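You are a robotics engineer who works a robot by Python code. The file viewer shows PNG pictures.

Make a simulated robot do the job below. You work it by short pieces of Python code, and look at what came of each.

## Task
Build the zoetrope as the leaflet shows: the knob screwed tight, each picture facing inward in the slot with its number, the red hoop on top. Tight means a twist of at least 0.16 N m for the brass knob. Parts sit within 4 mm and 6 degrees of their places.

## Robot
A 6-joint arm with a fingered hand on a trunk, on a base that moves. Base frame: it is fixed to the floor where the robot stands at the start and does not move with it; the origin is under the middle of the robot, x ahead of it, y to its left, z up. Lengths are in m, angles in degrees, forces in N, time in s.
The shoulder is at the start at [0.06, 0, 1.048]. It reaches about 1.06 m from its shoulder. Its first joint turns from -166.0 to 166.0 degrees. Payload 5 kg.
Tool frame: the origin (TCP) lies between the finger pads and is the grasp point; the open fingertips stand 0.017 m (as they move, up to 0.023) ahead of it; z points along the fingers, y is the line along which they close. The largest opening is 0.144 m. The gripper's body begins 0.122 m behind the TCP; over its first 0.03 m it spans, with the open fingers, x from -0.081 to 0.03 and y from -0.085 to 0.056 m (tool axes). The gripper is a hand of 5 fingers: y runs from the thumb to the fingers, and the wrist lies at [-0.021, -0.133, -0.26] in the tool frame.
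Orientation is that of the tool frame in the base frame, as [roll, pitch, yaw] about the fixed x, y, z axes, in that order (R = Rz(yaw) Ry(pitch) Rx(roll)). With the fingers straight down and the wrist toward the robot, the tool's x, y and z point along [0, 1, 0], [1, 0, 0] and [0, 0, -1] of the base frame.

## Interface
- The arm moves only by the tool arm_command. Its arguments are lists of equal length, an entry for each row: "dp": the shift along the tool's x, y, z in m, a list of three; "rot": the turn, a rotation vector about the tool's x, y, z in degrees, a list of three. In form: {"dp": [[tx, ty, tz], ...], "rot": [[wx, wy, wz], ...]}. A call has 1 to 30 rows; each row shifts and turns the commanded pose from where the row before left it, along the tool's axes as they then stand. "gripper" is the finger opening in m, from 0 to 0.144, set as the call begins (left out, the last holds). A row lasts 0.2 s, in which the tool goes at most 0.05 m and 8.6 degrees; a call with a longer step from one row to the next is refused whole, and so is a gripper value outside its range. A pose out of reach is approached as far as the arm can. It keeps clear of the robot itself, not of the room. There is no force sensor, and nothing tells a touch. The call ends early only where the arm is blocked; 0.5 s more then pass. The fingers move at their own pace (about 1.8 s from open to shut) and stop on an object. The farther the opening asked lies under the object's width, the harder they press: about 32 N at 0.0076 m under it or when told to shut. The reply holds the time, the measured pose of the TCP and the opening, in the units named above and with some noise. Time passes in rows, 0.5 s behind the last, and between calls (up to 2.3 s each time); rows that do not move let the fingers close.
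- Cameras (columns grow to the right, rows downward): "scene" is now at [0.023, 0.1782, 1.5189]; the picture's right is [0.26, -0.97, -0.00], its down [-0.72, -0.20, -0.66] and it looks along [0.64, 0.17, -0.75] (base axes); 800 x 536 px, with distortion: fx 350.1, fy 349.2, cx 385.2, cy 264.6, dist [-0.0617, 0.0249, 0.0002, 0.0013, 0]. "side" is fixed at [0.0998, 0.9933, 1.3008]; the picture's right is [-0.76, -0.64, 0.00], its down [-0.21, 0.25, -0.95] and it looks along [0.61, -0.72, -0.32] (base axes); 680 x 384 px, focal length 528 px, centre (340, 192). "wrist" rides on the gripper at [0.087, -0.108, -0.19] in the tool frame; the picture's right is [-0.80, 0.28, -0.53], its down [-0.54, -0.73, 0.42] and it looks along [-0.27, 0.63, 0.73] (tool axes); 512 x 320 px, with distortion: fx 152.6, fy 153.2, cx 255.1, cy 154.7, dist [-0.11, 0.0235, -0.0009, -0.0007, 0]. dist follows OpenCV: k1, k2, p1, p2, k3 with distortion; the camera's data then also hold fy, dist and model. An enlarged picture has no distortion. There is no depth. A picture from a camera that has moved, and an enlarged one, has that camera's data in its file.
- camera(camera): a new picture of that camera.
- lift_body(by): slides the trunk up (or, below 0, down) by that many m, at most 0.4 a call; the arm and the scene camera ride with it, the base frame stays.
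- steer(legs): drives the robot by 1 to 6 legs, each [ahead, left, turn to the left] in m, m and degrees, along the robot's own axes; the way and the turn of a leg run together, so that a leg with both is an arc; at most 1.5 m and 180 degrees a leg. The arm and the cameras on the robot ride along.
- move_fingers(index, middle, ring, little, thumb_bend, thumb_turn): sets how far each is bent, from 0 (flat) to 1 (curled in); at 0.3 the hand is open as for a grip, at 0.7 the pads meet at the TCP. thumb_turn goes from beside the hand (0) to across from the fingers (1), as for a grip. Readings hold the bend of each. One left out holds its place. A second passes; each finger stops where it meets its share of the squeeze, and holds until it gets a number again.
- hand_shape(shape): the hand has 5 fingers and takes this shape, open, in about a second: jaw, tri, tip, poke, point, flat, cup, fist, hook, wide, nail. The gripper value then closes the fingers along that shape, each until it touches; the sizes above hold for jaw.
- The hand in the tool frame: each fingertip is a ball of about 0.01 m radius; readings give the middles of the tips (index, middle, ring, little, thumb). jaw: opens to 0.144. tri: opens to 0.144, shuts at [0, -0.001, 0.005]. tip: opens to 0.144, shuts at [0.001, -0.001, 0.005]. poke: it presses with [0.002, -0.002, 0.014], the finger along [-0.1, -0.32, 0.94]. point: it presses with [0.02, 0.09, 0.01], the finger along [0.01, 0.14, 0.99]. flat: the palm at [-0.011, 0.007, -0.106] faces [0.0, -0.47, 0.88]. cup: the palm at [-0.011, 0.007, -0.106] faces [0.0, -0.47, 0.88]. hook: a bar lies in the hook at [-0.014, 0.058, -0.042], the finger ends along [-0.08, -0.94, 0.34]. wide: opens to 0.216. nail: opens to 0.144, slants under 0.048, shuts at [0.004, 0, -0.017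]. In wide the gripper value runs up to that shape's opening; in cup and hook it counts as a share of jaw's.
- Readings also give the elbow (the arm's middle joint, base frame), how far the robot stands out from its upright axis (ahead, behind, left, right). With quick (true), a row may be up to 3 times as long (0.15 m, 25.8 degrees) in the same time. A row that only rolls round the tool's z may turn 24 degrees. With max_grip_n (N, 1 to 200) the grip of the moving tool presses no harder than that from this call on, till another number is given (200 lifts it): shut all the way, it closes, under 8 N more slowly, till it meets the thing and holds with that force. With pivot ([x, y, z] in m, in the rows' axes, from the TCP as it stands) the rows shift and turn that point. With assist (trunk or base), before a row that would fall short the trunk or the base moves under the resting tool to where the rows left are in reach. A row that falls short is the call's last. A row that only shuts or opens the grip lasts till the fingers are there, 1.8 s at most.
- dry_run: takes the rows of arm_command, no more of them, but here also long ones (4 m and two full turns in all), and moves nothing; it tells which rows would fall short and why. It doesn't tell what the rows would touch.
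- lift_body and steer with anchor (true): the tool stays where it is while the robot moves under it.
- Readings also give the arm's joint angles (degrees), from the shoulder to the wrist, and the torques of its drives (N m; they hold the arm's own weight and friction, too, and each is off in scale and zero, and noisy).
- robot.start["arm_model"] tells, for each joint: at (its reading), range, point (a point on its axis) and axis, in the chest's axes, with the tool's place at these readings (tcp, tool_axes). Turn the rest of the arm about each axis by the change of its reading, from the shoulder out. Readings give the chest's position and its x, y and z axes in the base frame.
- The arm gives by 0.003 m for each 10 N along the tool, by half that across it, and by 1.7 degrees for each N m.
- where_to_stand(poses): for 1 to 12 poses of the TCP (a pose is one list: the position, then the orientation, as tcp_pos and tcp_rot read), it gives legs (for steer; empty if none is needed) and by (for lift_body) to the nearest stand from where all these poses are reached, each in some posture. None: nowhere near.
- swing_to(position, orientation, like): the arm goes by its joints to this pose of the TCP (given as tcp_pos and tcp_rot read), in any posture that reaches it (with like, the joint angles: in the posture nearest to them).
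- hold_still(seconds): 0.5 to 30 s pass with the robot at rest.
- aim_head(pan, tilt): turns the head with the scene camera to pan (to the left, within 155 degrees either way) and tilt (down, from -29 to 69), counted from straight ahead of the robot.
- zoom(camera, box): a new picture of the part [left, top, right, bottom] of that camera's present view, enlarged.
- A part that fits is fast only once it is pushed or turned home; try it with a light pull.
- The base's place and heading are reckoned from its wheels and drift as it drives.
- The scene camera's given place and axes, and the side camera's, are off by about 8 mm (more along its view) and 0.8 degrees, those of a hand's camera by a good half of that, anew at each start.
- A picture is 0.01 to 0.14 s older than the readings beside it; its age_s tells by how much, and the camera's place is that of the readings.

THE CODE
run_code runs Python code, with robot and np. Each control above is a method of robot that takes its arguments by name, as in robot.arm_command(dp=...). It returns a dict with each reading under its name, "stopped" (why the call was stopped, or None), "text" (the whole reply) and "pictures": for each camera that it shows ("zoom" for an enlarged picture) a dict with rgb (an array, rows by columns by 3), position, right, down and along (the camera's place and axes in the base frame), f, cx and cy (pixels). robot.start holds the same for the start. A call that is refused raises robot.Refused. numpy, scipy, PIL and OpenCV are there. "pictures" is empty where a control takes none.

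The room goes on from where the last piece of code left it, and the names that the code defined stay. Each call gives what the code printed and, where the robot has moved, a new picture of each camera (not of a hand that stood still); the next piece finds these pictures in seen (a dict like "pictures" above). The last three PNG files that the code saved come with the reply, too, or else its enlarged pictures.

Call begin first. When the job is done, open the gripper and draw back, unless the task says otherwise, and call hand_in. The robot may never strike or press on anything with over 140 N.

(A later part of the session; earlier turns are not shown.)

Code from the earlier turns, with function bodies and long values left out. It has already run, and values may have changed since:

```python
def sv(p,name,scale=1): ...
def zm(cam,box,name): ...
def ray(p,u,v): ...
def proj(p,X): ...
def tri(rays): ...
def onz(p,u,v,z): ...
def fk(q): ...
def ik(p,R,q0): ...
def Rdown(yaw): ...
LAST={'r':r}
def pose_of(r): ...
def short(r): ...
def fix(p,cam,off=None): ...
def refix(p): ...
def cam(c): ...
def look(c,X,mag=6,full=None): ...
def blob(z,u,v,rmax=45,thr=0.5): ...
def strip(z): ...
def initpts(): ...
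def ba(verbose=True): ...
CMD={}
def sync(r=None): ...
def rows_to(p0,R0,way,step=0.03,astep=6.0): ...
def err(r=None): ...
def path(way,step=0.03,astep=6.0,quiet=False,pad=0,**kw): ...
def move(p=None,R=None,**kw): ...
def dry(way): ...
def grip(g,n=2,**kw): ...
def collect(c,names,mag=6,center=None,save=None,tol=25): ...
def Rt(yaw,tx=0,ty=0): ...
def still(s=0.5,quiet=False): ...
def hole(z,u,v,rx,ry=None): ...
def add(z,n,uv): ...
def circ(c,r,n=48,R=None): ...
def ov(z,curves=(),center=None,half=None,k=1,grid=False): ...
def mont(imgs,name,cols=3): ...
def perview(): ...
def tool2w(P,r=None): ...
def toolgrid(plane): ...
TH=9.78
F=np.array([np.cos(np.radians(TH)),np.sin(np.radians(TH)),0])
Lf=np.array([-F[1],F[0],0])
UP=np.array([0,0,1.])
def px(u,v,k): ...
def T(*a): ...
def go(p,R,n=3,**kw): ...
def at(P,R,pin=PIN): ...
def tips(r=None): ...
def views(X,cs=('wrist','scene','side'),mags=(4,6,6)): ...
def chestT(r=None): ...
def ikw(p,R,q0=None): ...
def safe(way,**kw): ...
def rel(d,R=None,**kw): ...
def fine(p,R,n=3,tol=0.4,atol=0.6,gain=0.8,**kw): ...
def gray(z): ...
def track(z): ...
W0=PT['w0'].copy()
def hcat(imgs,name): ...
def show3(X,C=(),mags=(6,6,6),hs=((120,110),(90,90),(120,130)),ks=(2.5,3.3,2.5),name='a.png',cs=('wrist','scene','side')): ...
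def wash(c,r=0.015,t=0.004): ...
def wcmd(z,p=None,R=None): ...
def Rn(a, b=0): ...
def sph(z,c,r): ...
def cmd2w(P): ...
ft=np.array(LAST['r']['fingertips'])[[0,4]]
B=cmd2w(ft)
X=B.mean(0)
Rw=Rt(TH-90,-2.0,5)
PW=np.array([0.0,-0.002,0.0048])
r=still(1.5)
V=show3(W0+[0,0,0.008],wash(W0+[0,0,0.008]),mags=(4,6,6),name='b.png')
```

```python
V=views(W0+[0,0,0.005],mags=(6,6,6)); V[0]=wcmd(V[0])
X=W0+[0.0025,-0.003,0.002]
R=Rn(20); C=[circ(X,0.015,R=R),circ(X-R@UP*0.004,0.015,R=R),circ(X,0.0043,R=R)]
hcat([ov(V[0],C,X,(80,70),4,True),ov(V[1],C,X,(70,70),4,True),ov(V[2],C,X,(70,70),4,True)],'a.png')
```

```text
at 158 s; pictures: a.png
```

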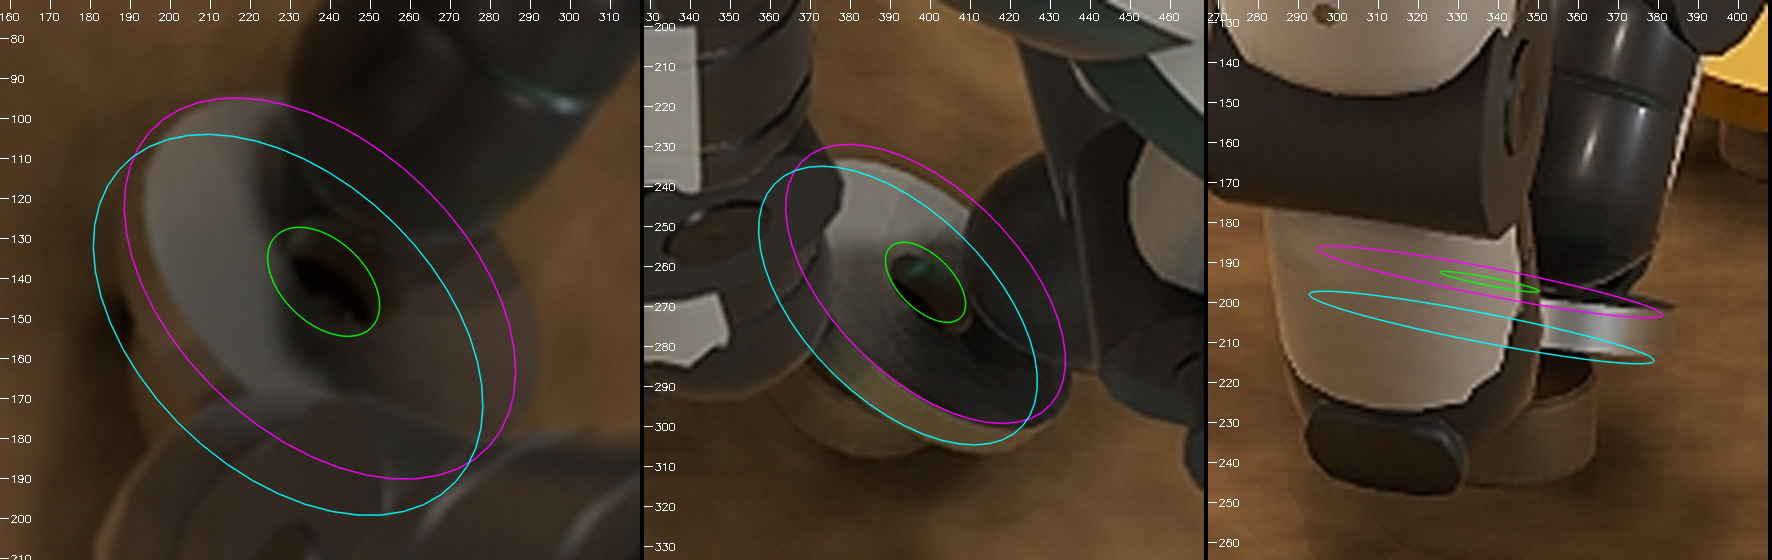

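```python
X=W0+[0.0013,-0.0035,0.002]; Xm=X-Rn(22)@UP*0.002
dR=Rn(-8); move(Xm+dR@(CMD['p']-Xm)+np.r_[W0[:2]-Xm[:2],0]+[0,0,-0.0005],dR@CMD['R'],step=0.002,astep=3)
grip(0.044,n=4)
move(at(W0+[0,0,0.03],Rw),Rw,step=0.008,astep=3)
V=show3(W0,wash(W0),mags=(4,6,6))
safe([(at(W0+[0,0,0.13],Rw),Rw),([0.68,0.45,1.10],Rt(10)),([0.70,0.55,1.20],Rt(53))])
r=robot.hand_shape(shape='nail'); r=grip(0.03)
z=look('side',tool2w([0,0,-0.02])[0],5); a=ov(z,toolgrid('y'),k=1.3)
r=robot.hand_shape(shape='tip'); r=grip(0.03)
z=look('side',tool2w([0,0,-0.02])[0],5); b=ov(z,toolgrid('y'),k=1.3)
hcat([a,b],'b.png')
```

```text
t=159.3 tcp=[0.6328, 0.1524, 0.8787] rot=[170.0, -5.1, 10.5] gap=0.0169 q=[2.0, 2.0, 0.0, 138.5, -80.8, 63.9, 118.7] stop=None trunk=1.0487 err [ 0.5 -0.1  0.1] [ 0.06 -0.14  0.03]
grip 0.0448 [0.0002, 0.0314, 0.006] [-0.0005, -0.0334, 0.0045] [0.57, 0.93, 0.95, 0.96, 0.57, 1.0] err [ 0.8 -0.2  0.5] [ 0.15 -0.12  0.03]
t=163.1 tcp=[0.6338, 0.1493, 0.9023] rot=[178.0, -4.9, 10.2] gap=0.0434 q=[8.0, -3.6, 0.0, 136.1, -68.7, 59.1, 104.2] stop=None trunk=1.0487 err [ 0.5 -0.1 -2.4] [-0.02  0.1   0.42]
t=169.7 tcp=[0.6978, 0.5487, 1.1993] rot=[179.7, 0.1, 143.3] gap=0.0432 q=[-10.8, -0.5, 0.0, 87.9, 1.5, 72.5, -57.5] stop=None trunk=1.0481 err [-2.2 -1.3 -0.7] [ 0.18 -0.26  0.3 ]
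grip 0.0344 [0.0029, 0.024, -0.0157] [0.0017, -0.032, -0.0172] [0.71, 0.93, 0.95, 0.96, 0.48, 1.0] err [-2.2 -1.2 -0.7] [ 0.18 -0.26  0.3 ]
grip 0.0296 [0.0016, 0.0248, 0.0062] [0.0009, -0.0261, 0.004] [0.61, 0.93, 0.95, 0.96, 0.62, 1.0] err [-2.1 -1.3 -0.7] [ 0.18 -0.26  0.3 ]
at 176 s; pictures: scene, wrist, side, a.png, b.png
```

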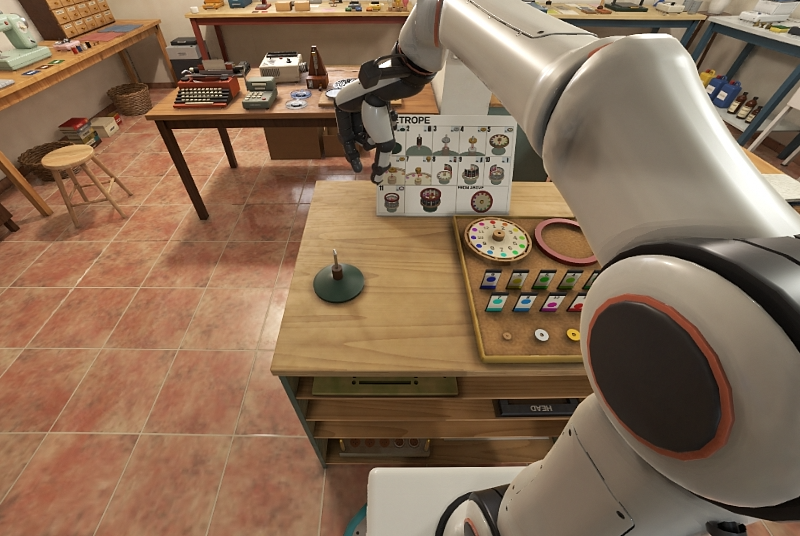

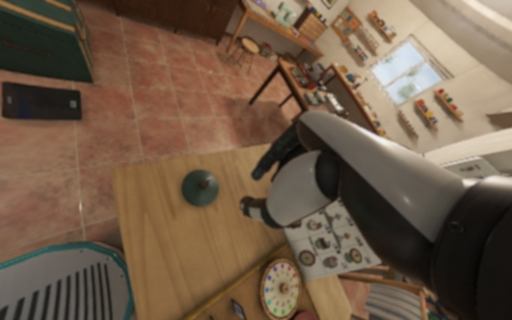

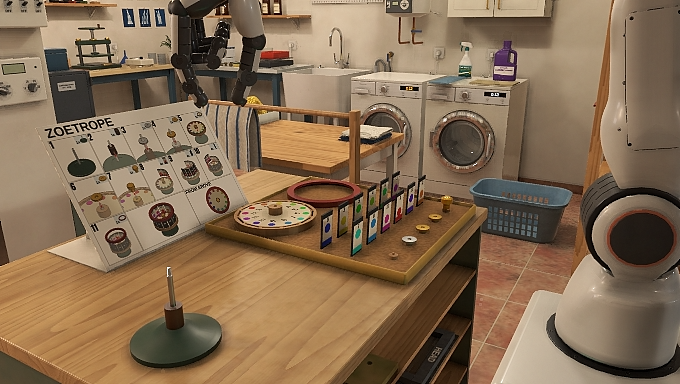

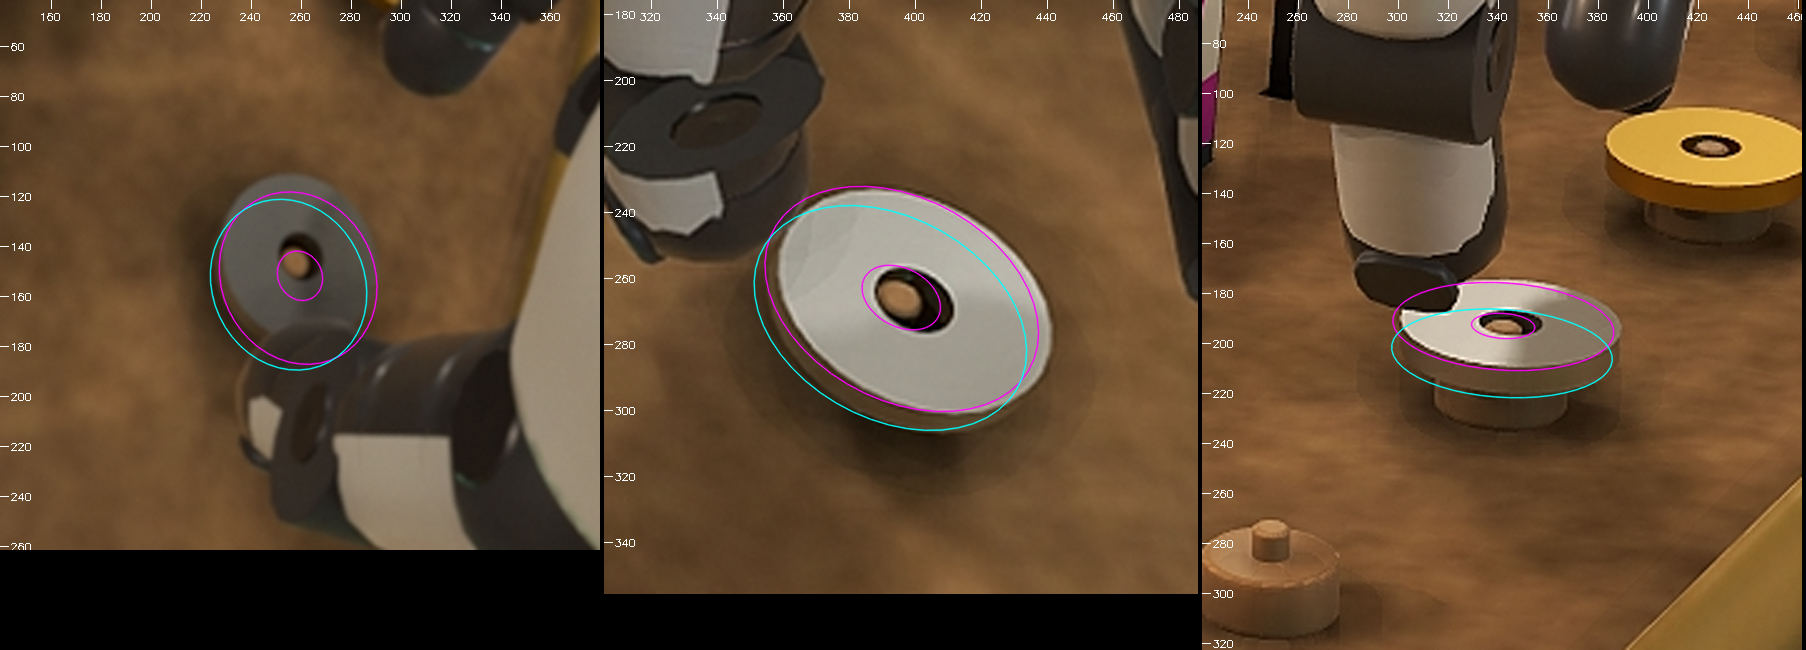

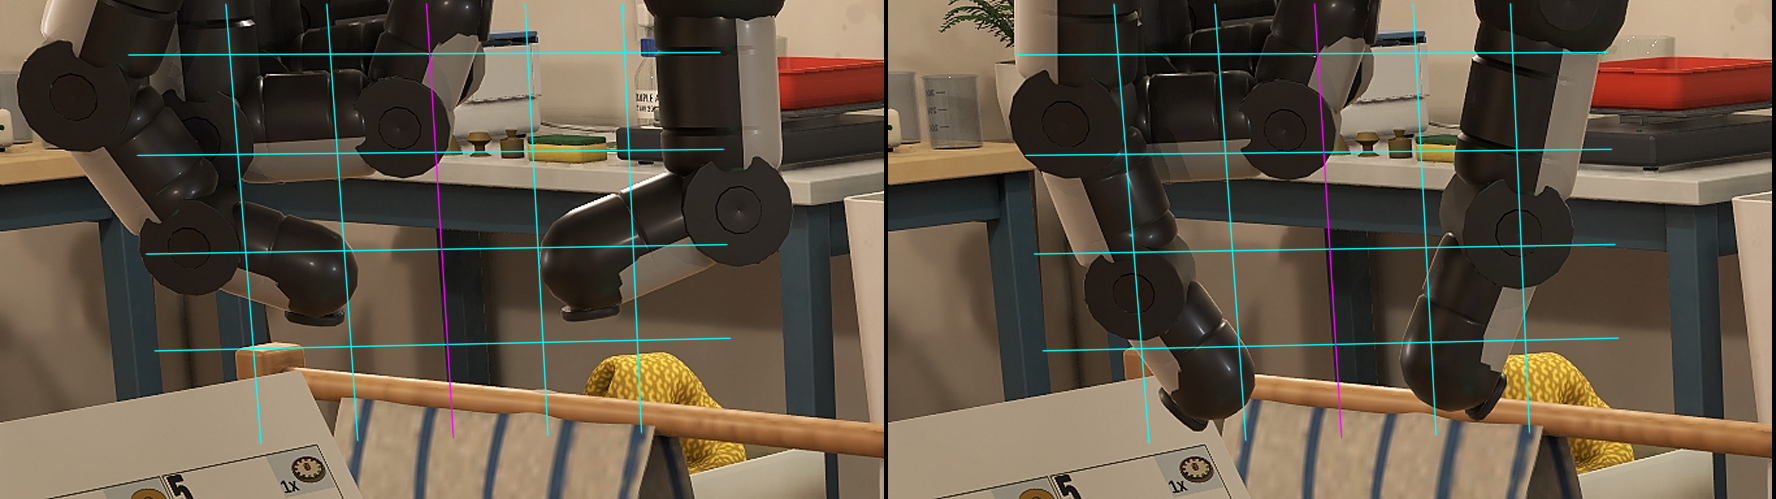

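```python
grip(0.042)
Rw=Rt(TH-90,-0.3,3)
PW=np.array([0.0003,0.0,0.0048])
P=at(W0,Rw,PW); P[2]=0.8745
safe([([0.68,0.45,1.10],Rt(10)),(P+[0,0.05,0.14],Rw),(P+[0,0,0.10],Rw)])
move(P+[0,0,0.015],Rw,step=0.015); move(P,Rw,step=0.004,pad=1)
r=grip(0.0,n=8,max_grip_n=4)
V=show3(W0,wash(W0),mags=(4,6,6),name='a.png')
rel([0,0,0.003],step=0.001); r=still(2); print(r['finger_gap'],r['fingertips'])
V=show3(W0+[0,0,0.003],wash(W0+[0,0,0.003]),mags=(4,6,6),name='b.png')
```

```text
grip 0.0409 [-0.0007, 0.0311, 0.0059] [-0.0001, -0.0318, 0.004] [0.58, 0.93, 0.95, 0.96, 0.59, 1.0] err [-2.2 -1.2 -0.7] [ 0.18 -0.26  0.3 ]
t=183.3 tcp=[0.6349, 0.149, 0.9726] rot=[179.7, -3.0, 10.2] gap=0.0409 q=[9.1, -9.4, 0.0, 129.4, -62.7, 69.2, 85.9] stop=None trunk=1.0474 err [ 1.6 -1.2 -1.9] [-0.   -0.    0.42]
t=184.9 tcp=[0.6349, 0.1486, 0.8886] rot=[179.8, -3.0, 10.2] gap=0.0409 q=[9.0, -1.1, 0.0, 134.7, -66.3, 58.0, 101.8] stop=None trunk=1.0474 err [ 1.6 -1.6 -0.9] [0.1  0.02 0.43]
t=186.1 tcp=[0.6344, 0.1492, 0.8745] rot=[179.8, -3.0, 10.2] gap=0.0409 q=[9.1, 0.7, 0.0, 135.4, -67.4, 56.1, 104.9] stop=None trunk=1.0474 err [ 1.1 -1.   0. ] [0.1  0.02 0.43]
grip 0.0236 [0.0011, 0.0199, 0.0056] [-0.0002, -0.0248, 0.004] [0.64, 0.98, 0.99, 1.0, 0.63, 1.0] err [ 1.5 -0.7 -0.1] [0.1  0.02 0.43]
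still [0.6345, 0.1497, 0.8781] [179.8, -3.0, 10.2] err [ 1.2 -0.5  0.6] [0.1  0.02 0.43]
0.0221 [[0.0005, 0.0198, 0.0048], [-0.0118, -0.0034, -0.0786], [-0.0361, -0.0086, -0.0891], [-0.0517, -0.0094, -0.0961], [0.0, -0.0215, 0.0034]]
at 191 s; pictures: scene, wrist, side, a.png, b.png
```

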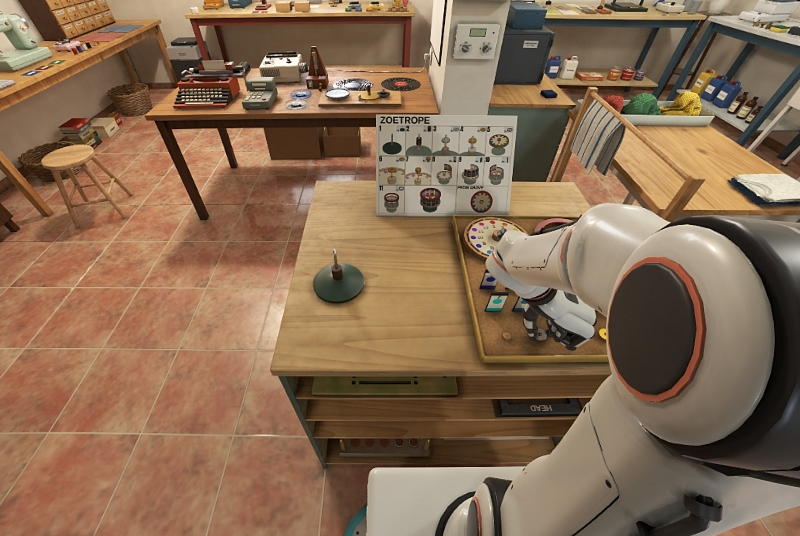

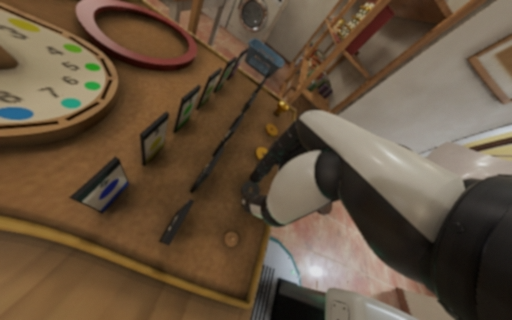

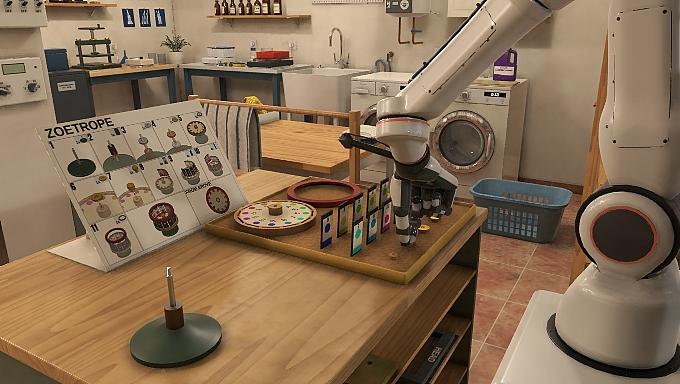

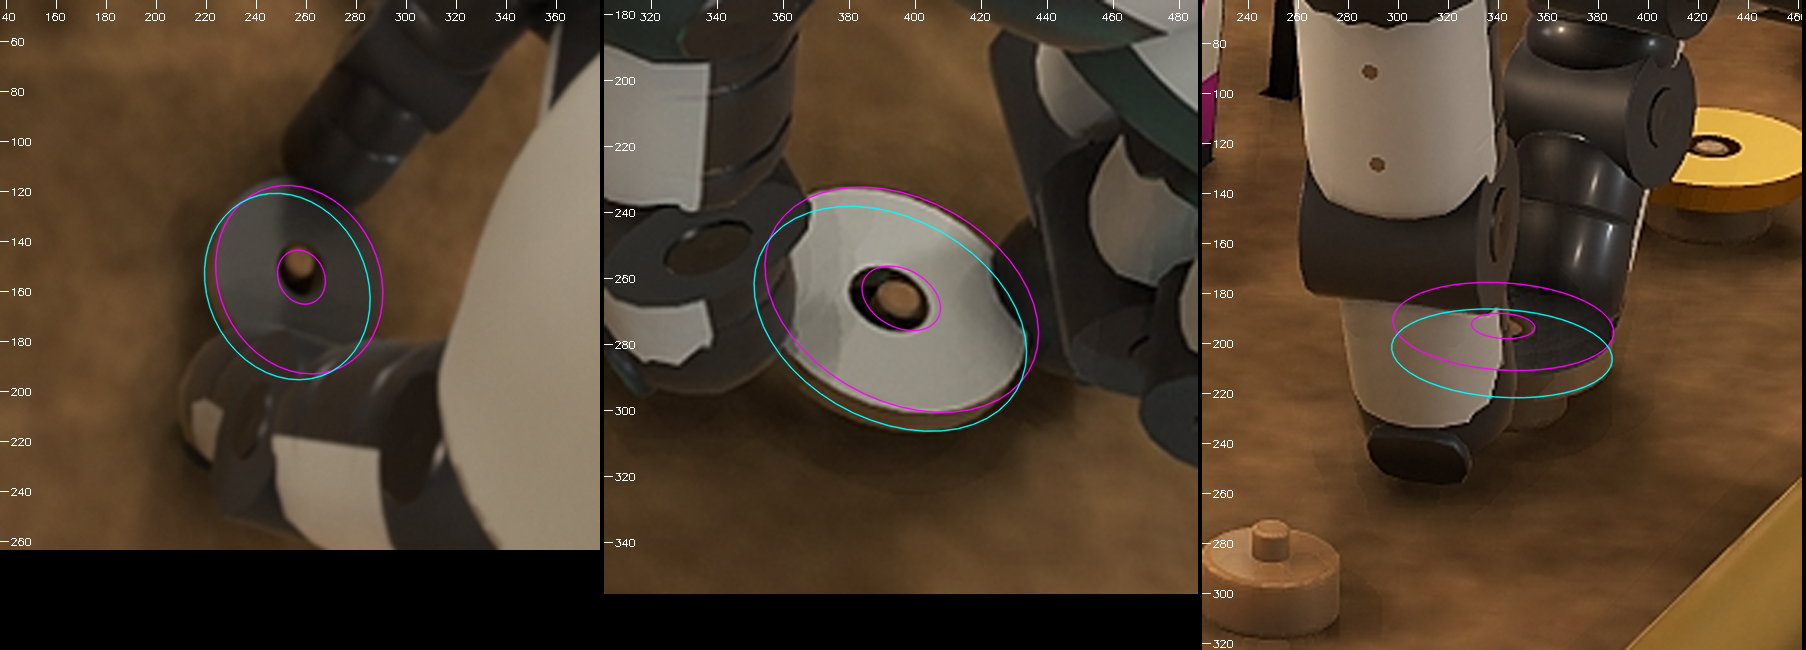

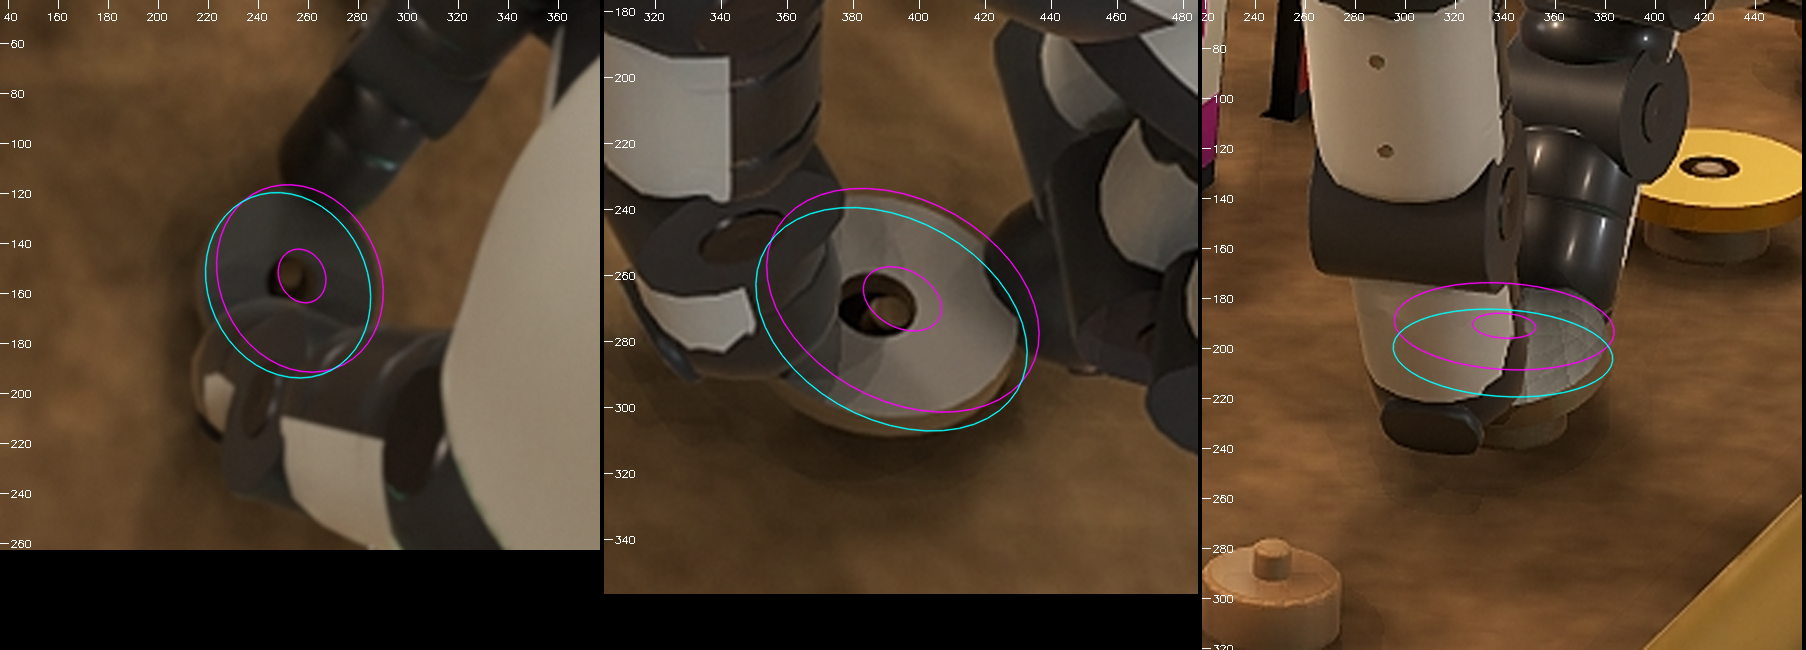

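```python
rel([0,0,-0.0025],step=0.001); grip(0.044,n=4)
rel([0,0,0.03],step=0.01)
robot.hand_shape(shape='nail'); r=grip(0.040); print(r['fingertips'])
Rw=Rt(TH-90,0,0)
PN=np.array([0.003,-0.003,-0.0045])  # nail underside, middle
P=at([W0[0],W0[1],0.8625],Rw,PN)
move(P+[0,0,0.02],Rw,step=0.01); move(P,Rw,step=0.004,pad=1)
V=show3(W0,wash(W0),mags=(4,6,6),name='a.png')
```

```text
grip 0.0459 [0.0006, 0.0323, 0.0049] [-0.0004, -0.0332, 0.0036] [0.57, 0.93, 0.95, 0.96, 0.58, 1.0] err [ 1.  -0.9 -0.7] [0.1  0.02 0.33]
grip 0.0409 [0.0019, 0.03, -0.0159] [0.0029, -0.032, -0.0178] [0.7, 0.93, 0.95, 0.96, 0.48, 1.0] err [ 1.1 -1.6 -0.4] [0.1  0.02 0.33]
[[0.0019, 0.03, -0.0159], [-0.0122, -0.0051, -0.0673], [-0.0355, -0.0106, -0.0785], [-0.0526, -0.0119, -0.0872], [0.0029, -0.032, -0.0178]]
t=198.9 tcp=[0.6329, 0.1461, 0.8774] rot=[179.9, 0.3, 10.1] gap=0.0409 q=[9.4, 1.9, 0.0, 133.1, -66.2, 59.4, 99.7] stop=None trunk=1.0474 err [ 1.5 -0.7 -0.6] [-0.15  0.28  0.32]
t=200.3 tcp=[0.6335, 0.1463, 0.8579] rot=[179.9, 0.2, 10.1] gap=0.0409 q=[9.3, 4.5, 0.0, 133.8, -67.6, 57.0, 103.8] stop=None trunk=1.0474 err [ 2.1 -0.5 -0.1] [-0.13  0.18  0.32]
at 200 s; pictures: scene, wrist, side, a.png
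```

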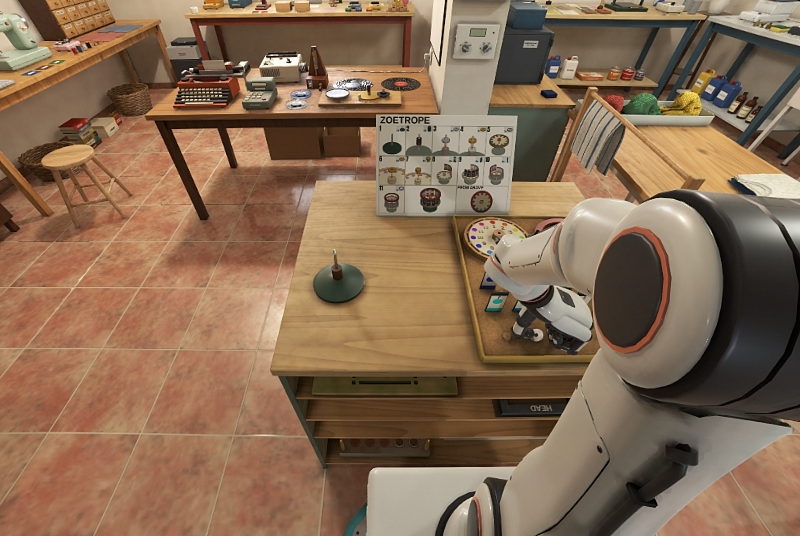

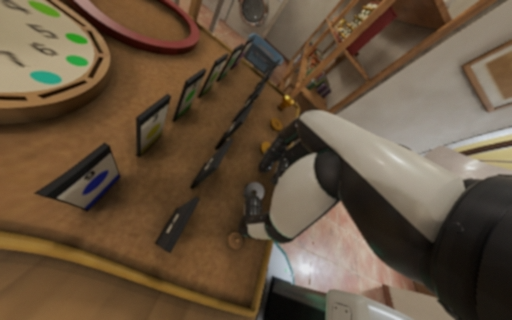

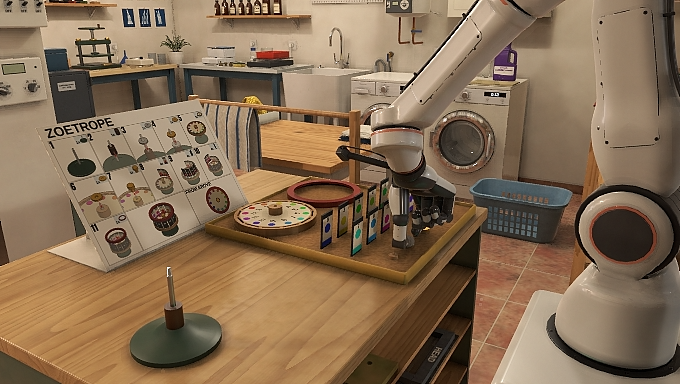

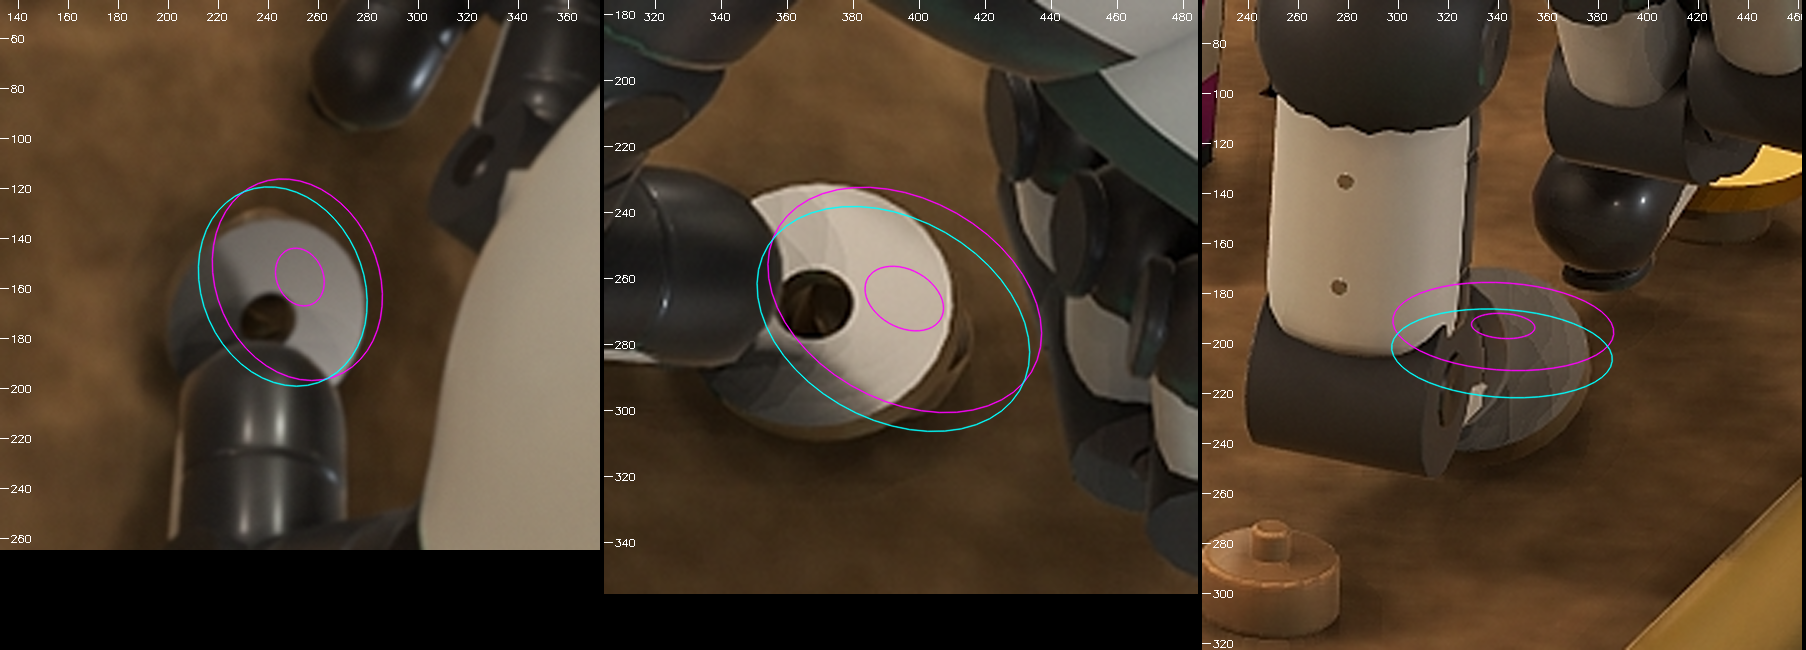

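```python
rel([0,0,0.03],step=0.006,pad=1)
X=W0+[0,0.008,-0.002]
V=views(X); V[0]=wcmd(V[0])
hcat([ov(z,[circ(W0-[0,0,0.004],0.009),circ(W0,0.0025)],X,(75,70),4,True) for z in V],'a.png')
```

```text
at 202 s; pictures: scene, wrist, side, a.png
```

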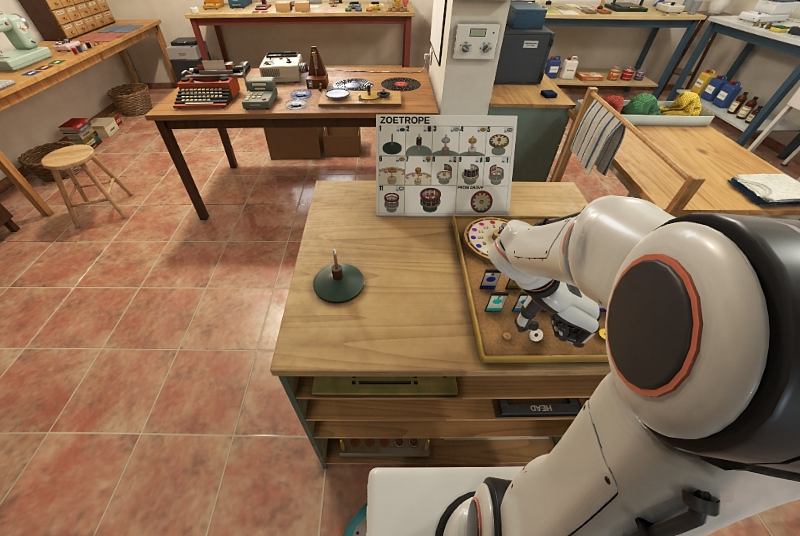

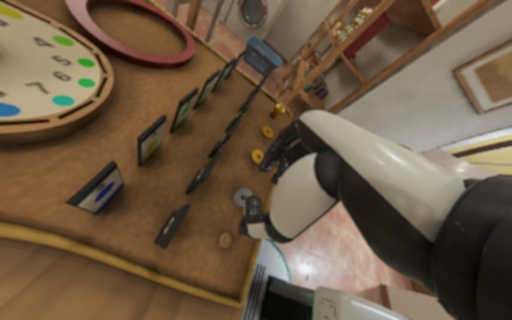

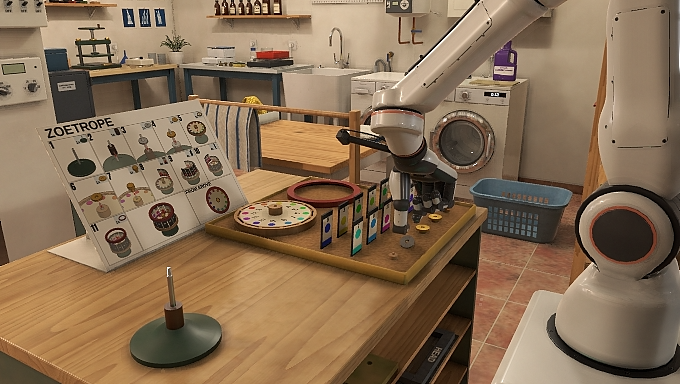

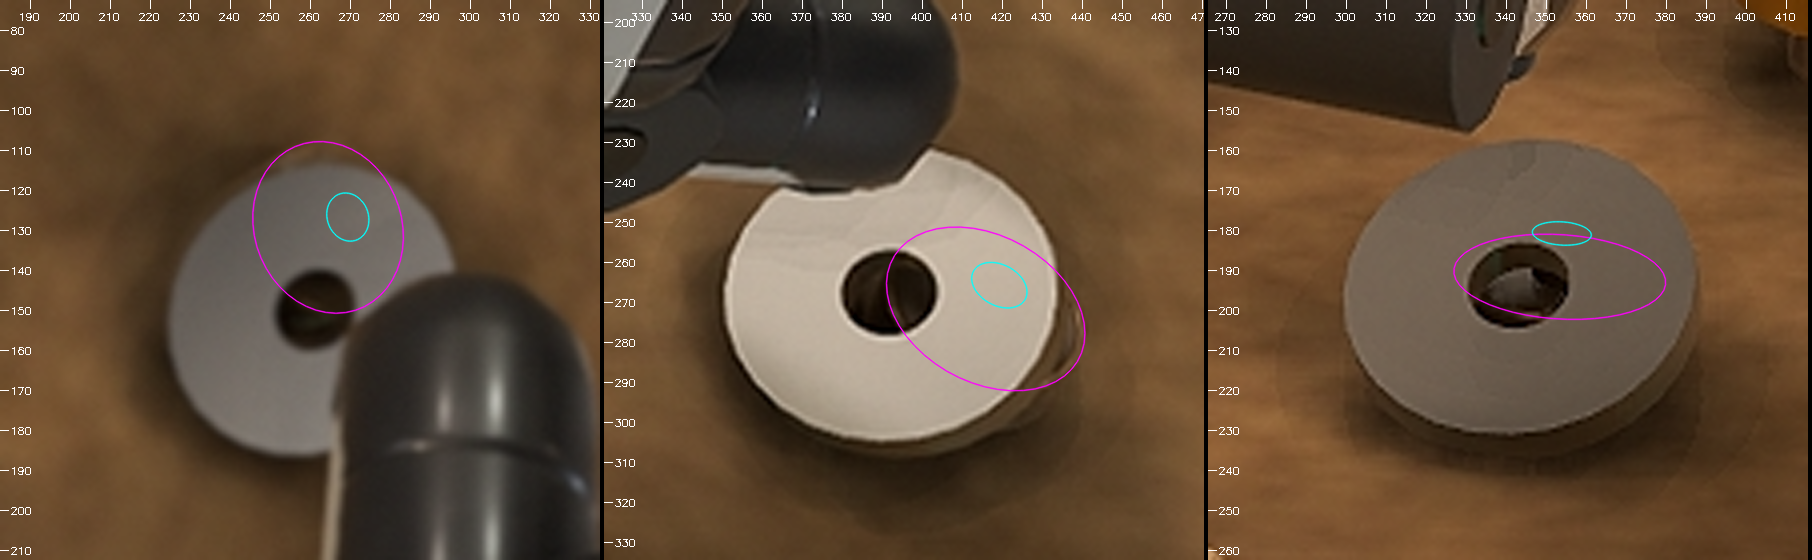

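```python
X,e=T((V[0],(261,150)),(V[1],(391.5,267.5)),(V[2],(343,193.5))); print(X-W0,(X-W0)@F,(X-W0)@Lf,e)
rel([0,0,0.08],step=0.02)
r=robot.hand_shape(shape='poke'); LAST['r']=r; print(r['fingertips'],r['bend'])
def FL(f,l,z,o=W0): return np.r_[(o+F*f+Lf*l)[:2],z]
PK=np.array(r['fingertips'][0])
Rk=Rt(TH-90,0,0)
move(at(FL(-0.030,-0.004,0.90),Rk,PK),Rk,step=0.015)
V=show3(cmd2w(PK)[0]-[0,0,0.01],[cmd2w(PK)],mags=(3,4,4),hs=((120,130),(120,130),(120,130)),ks=(2.5,2.5,2.5))
```

```text
[-0.00222852  0.01015004 -0.00066117] -0.0004719889477086981 0.01038107771170445 [0.03 0.07 0.07]
[[0.0016, 0.0117, 0.0062], [-0.0123, -0.0042, -0.0591], [-0.0361, -0.0115, -0.0719], [-0.0553, -0.0126, -0.0818], [0.0568, 0.0529, -0.0433]] [0.65, 0.9, 0.92, 0.94, 0.0, 0.09]
t=206.1 tcp=[0.6034, 0.1512, 0.9065] rot=[-179.9, 0.1, 10.0] gap=0.0 q=[8.6, -5.9, 0.0, 136.6, -64.4, 63.3, 94.7] stop=None trunk=1.0474 err [ 2.  -1.3  0.3] [0.08 0.12 0.22]
at 206 s; pictures: scene, wrist, side, a.png
```

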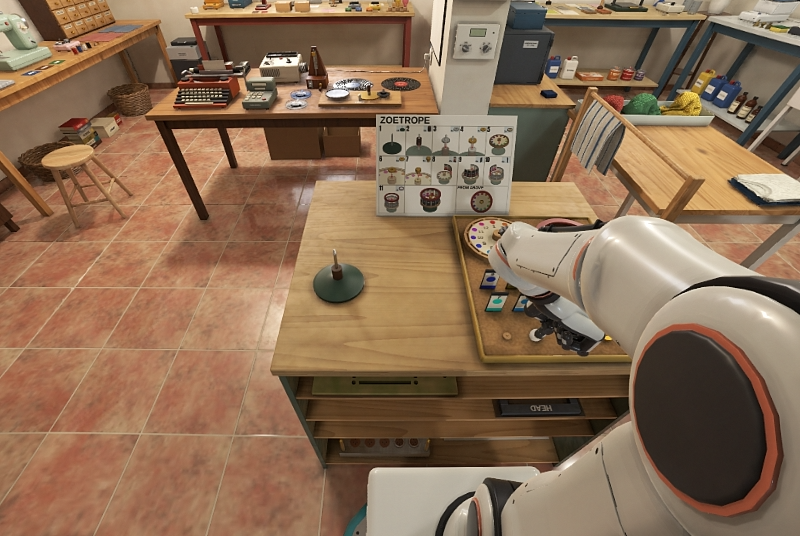

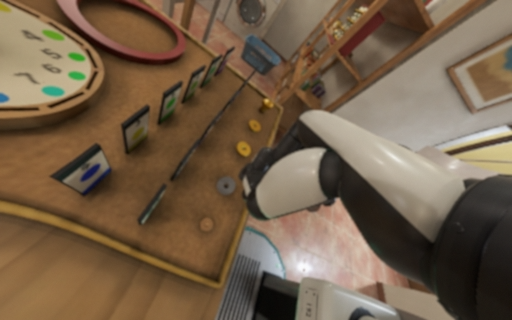

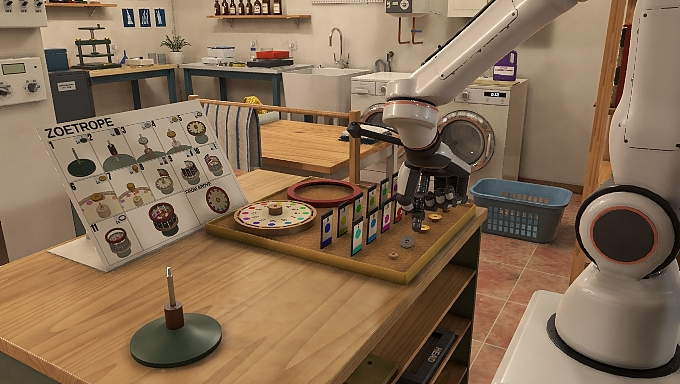

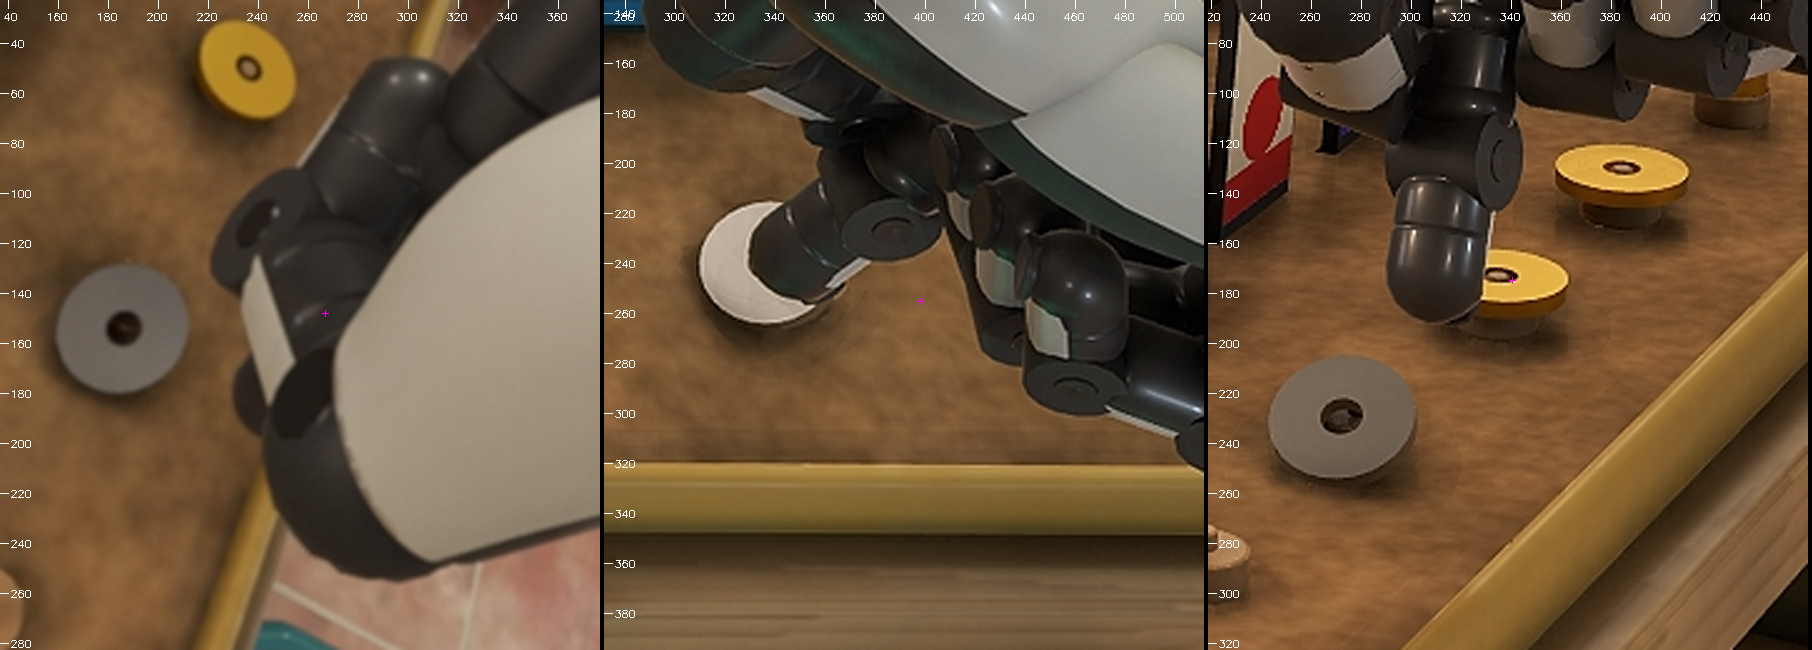

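```python
r=still(1); print(r['fingertips'],r['bend'])
PK=np.array(r['fingertips'][0]); print(cmd2w(PK), (cmd2w(PK)[0]-W0)@F,(cmd2w(PK)[0]-W0)@Lf)
V=show3(cmd2w(PK)[0]-[0,0,0.0],[t[None] for t in cmd2w(np.array(r['fingertips']))],mags=(2,3,3),hs=((120,130),(120,130),(120,130)),ks=(2.5,2.5,2.5))
```

```text
still [0.6034, 0.1511, 0.9068] [-179.9, 0.1, 9.9] err [ 2.  -1.4  0.6] [0.08 0.12 0.12]
[[0.0062, -0.018, -0.0029], [-0.0124, -0.0055, -0.0666], [-0.0362, -0.0103, -0.0794], [-0.0532, -0.0119, -0.0875], [0.0235, 0.015, -0.0546]] [0.75, 0.93, 0.95, 0.96, 1.0, 0.84]
[[0.60440839 0.17132157 0.9091    ]] -0.025400000000000054 0.0257
at 207 s; pictures: scene, wrist, side, a.png
```

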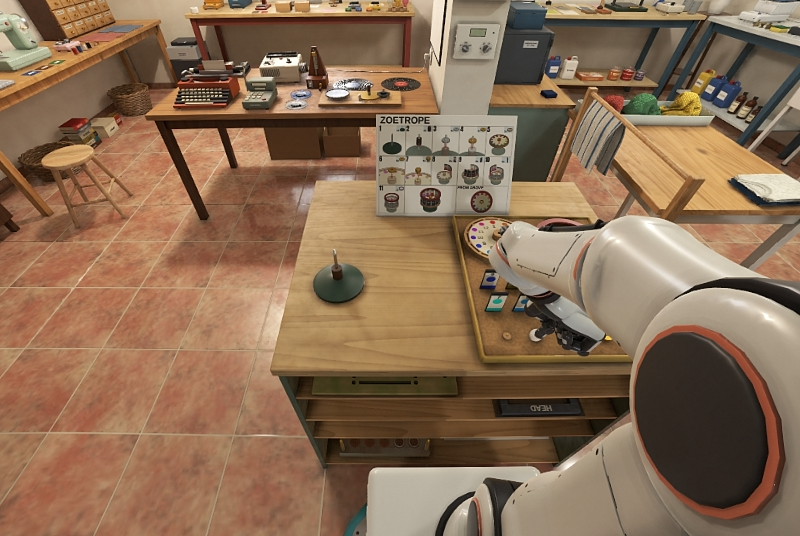

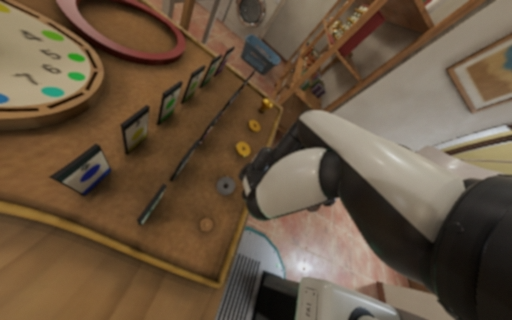

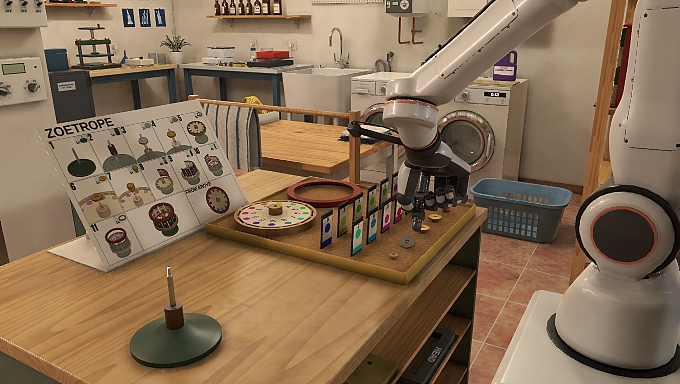

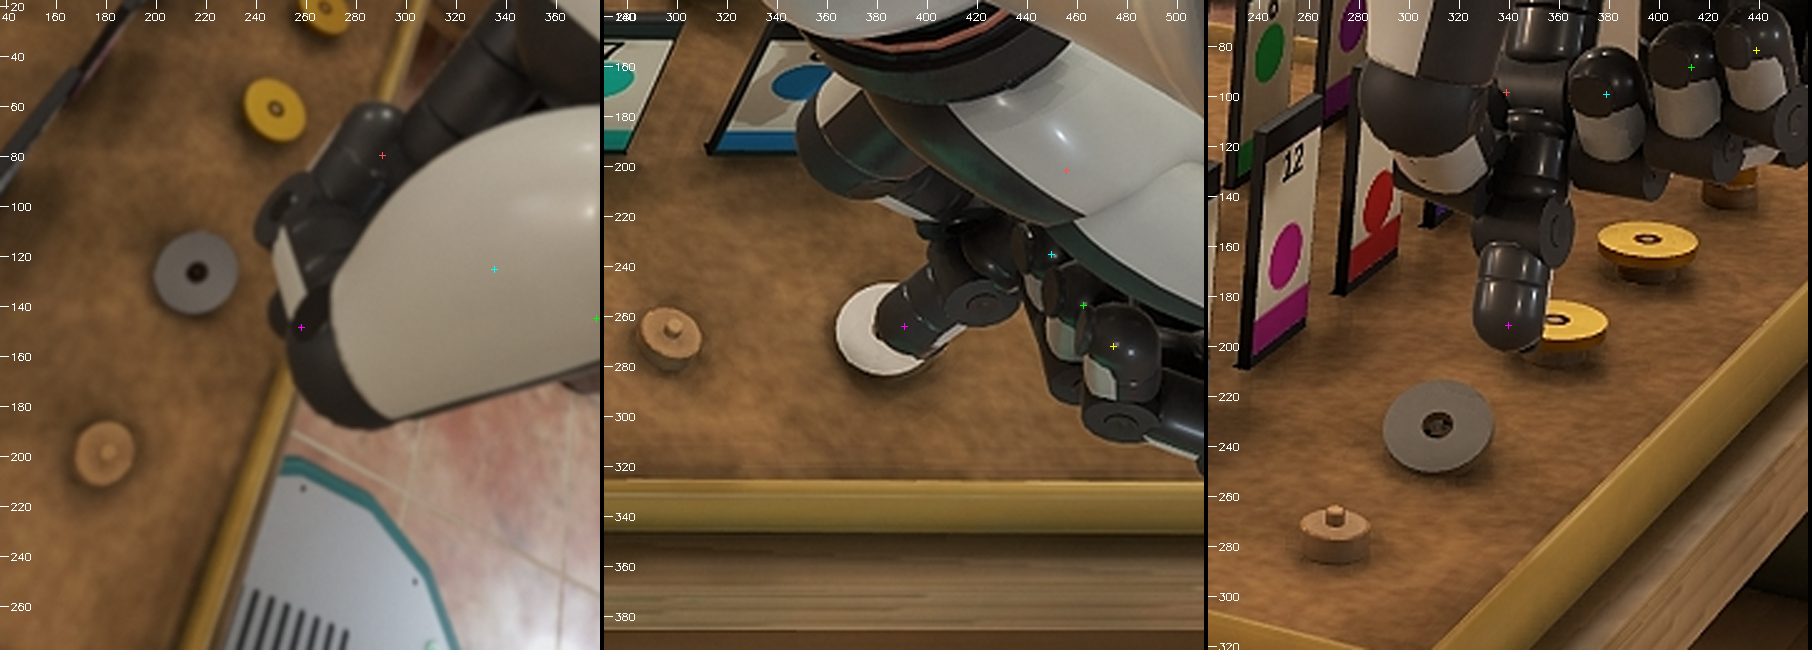

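```python
PK=np.array([0.0062,-0.018,-0.003])
off=np.array([-0.001,0.0007,0])
def pk(f,l,z): return (at(FL(f,l,z),Rk,PK)+off,Rk)
path([pk(-0.028,-0.001,0.90)],step=0.01,quiet=True); path([pk(-0.028,-0.001,0.872)],step=0.006)
path([pk(-0.008,0.019,0.872)],step=0.003)
V=show3(FL(0.005,0.025,0.865),mags=(3,4,4),hs=((120,130),(120,130),(120,130)),ks=(2.5,2.5,2.5))
```

```text
t=209.7 tcp=[0.6038, 0.1258, 0.8688] rot=[-179.9, 0.2, 9.9] gap=0.0 q=[12.9, -1.1, 0.0, 138.2, -67.3, 55.5, 100.8] stop=None trunk=1.0474 err [ 1.5 -0.7 -0.2] [0.06 0.21 0.12]
t=212.2 tcp=[0.6191, 0.1493, 0.8681] rot=[-180.0, 0.2, 9.9] gap=0.0 q=[8.9, 1.2, 0.0, 135.6, -66.6, 58.3, 101.9] stop=None trunk=1.0474 err [ 0.5 -0.3 -0.9] [-0.03  0.2   0.12]
at 212 s; pictures: scene, wrist, side, a.png
```

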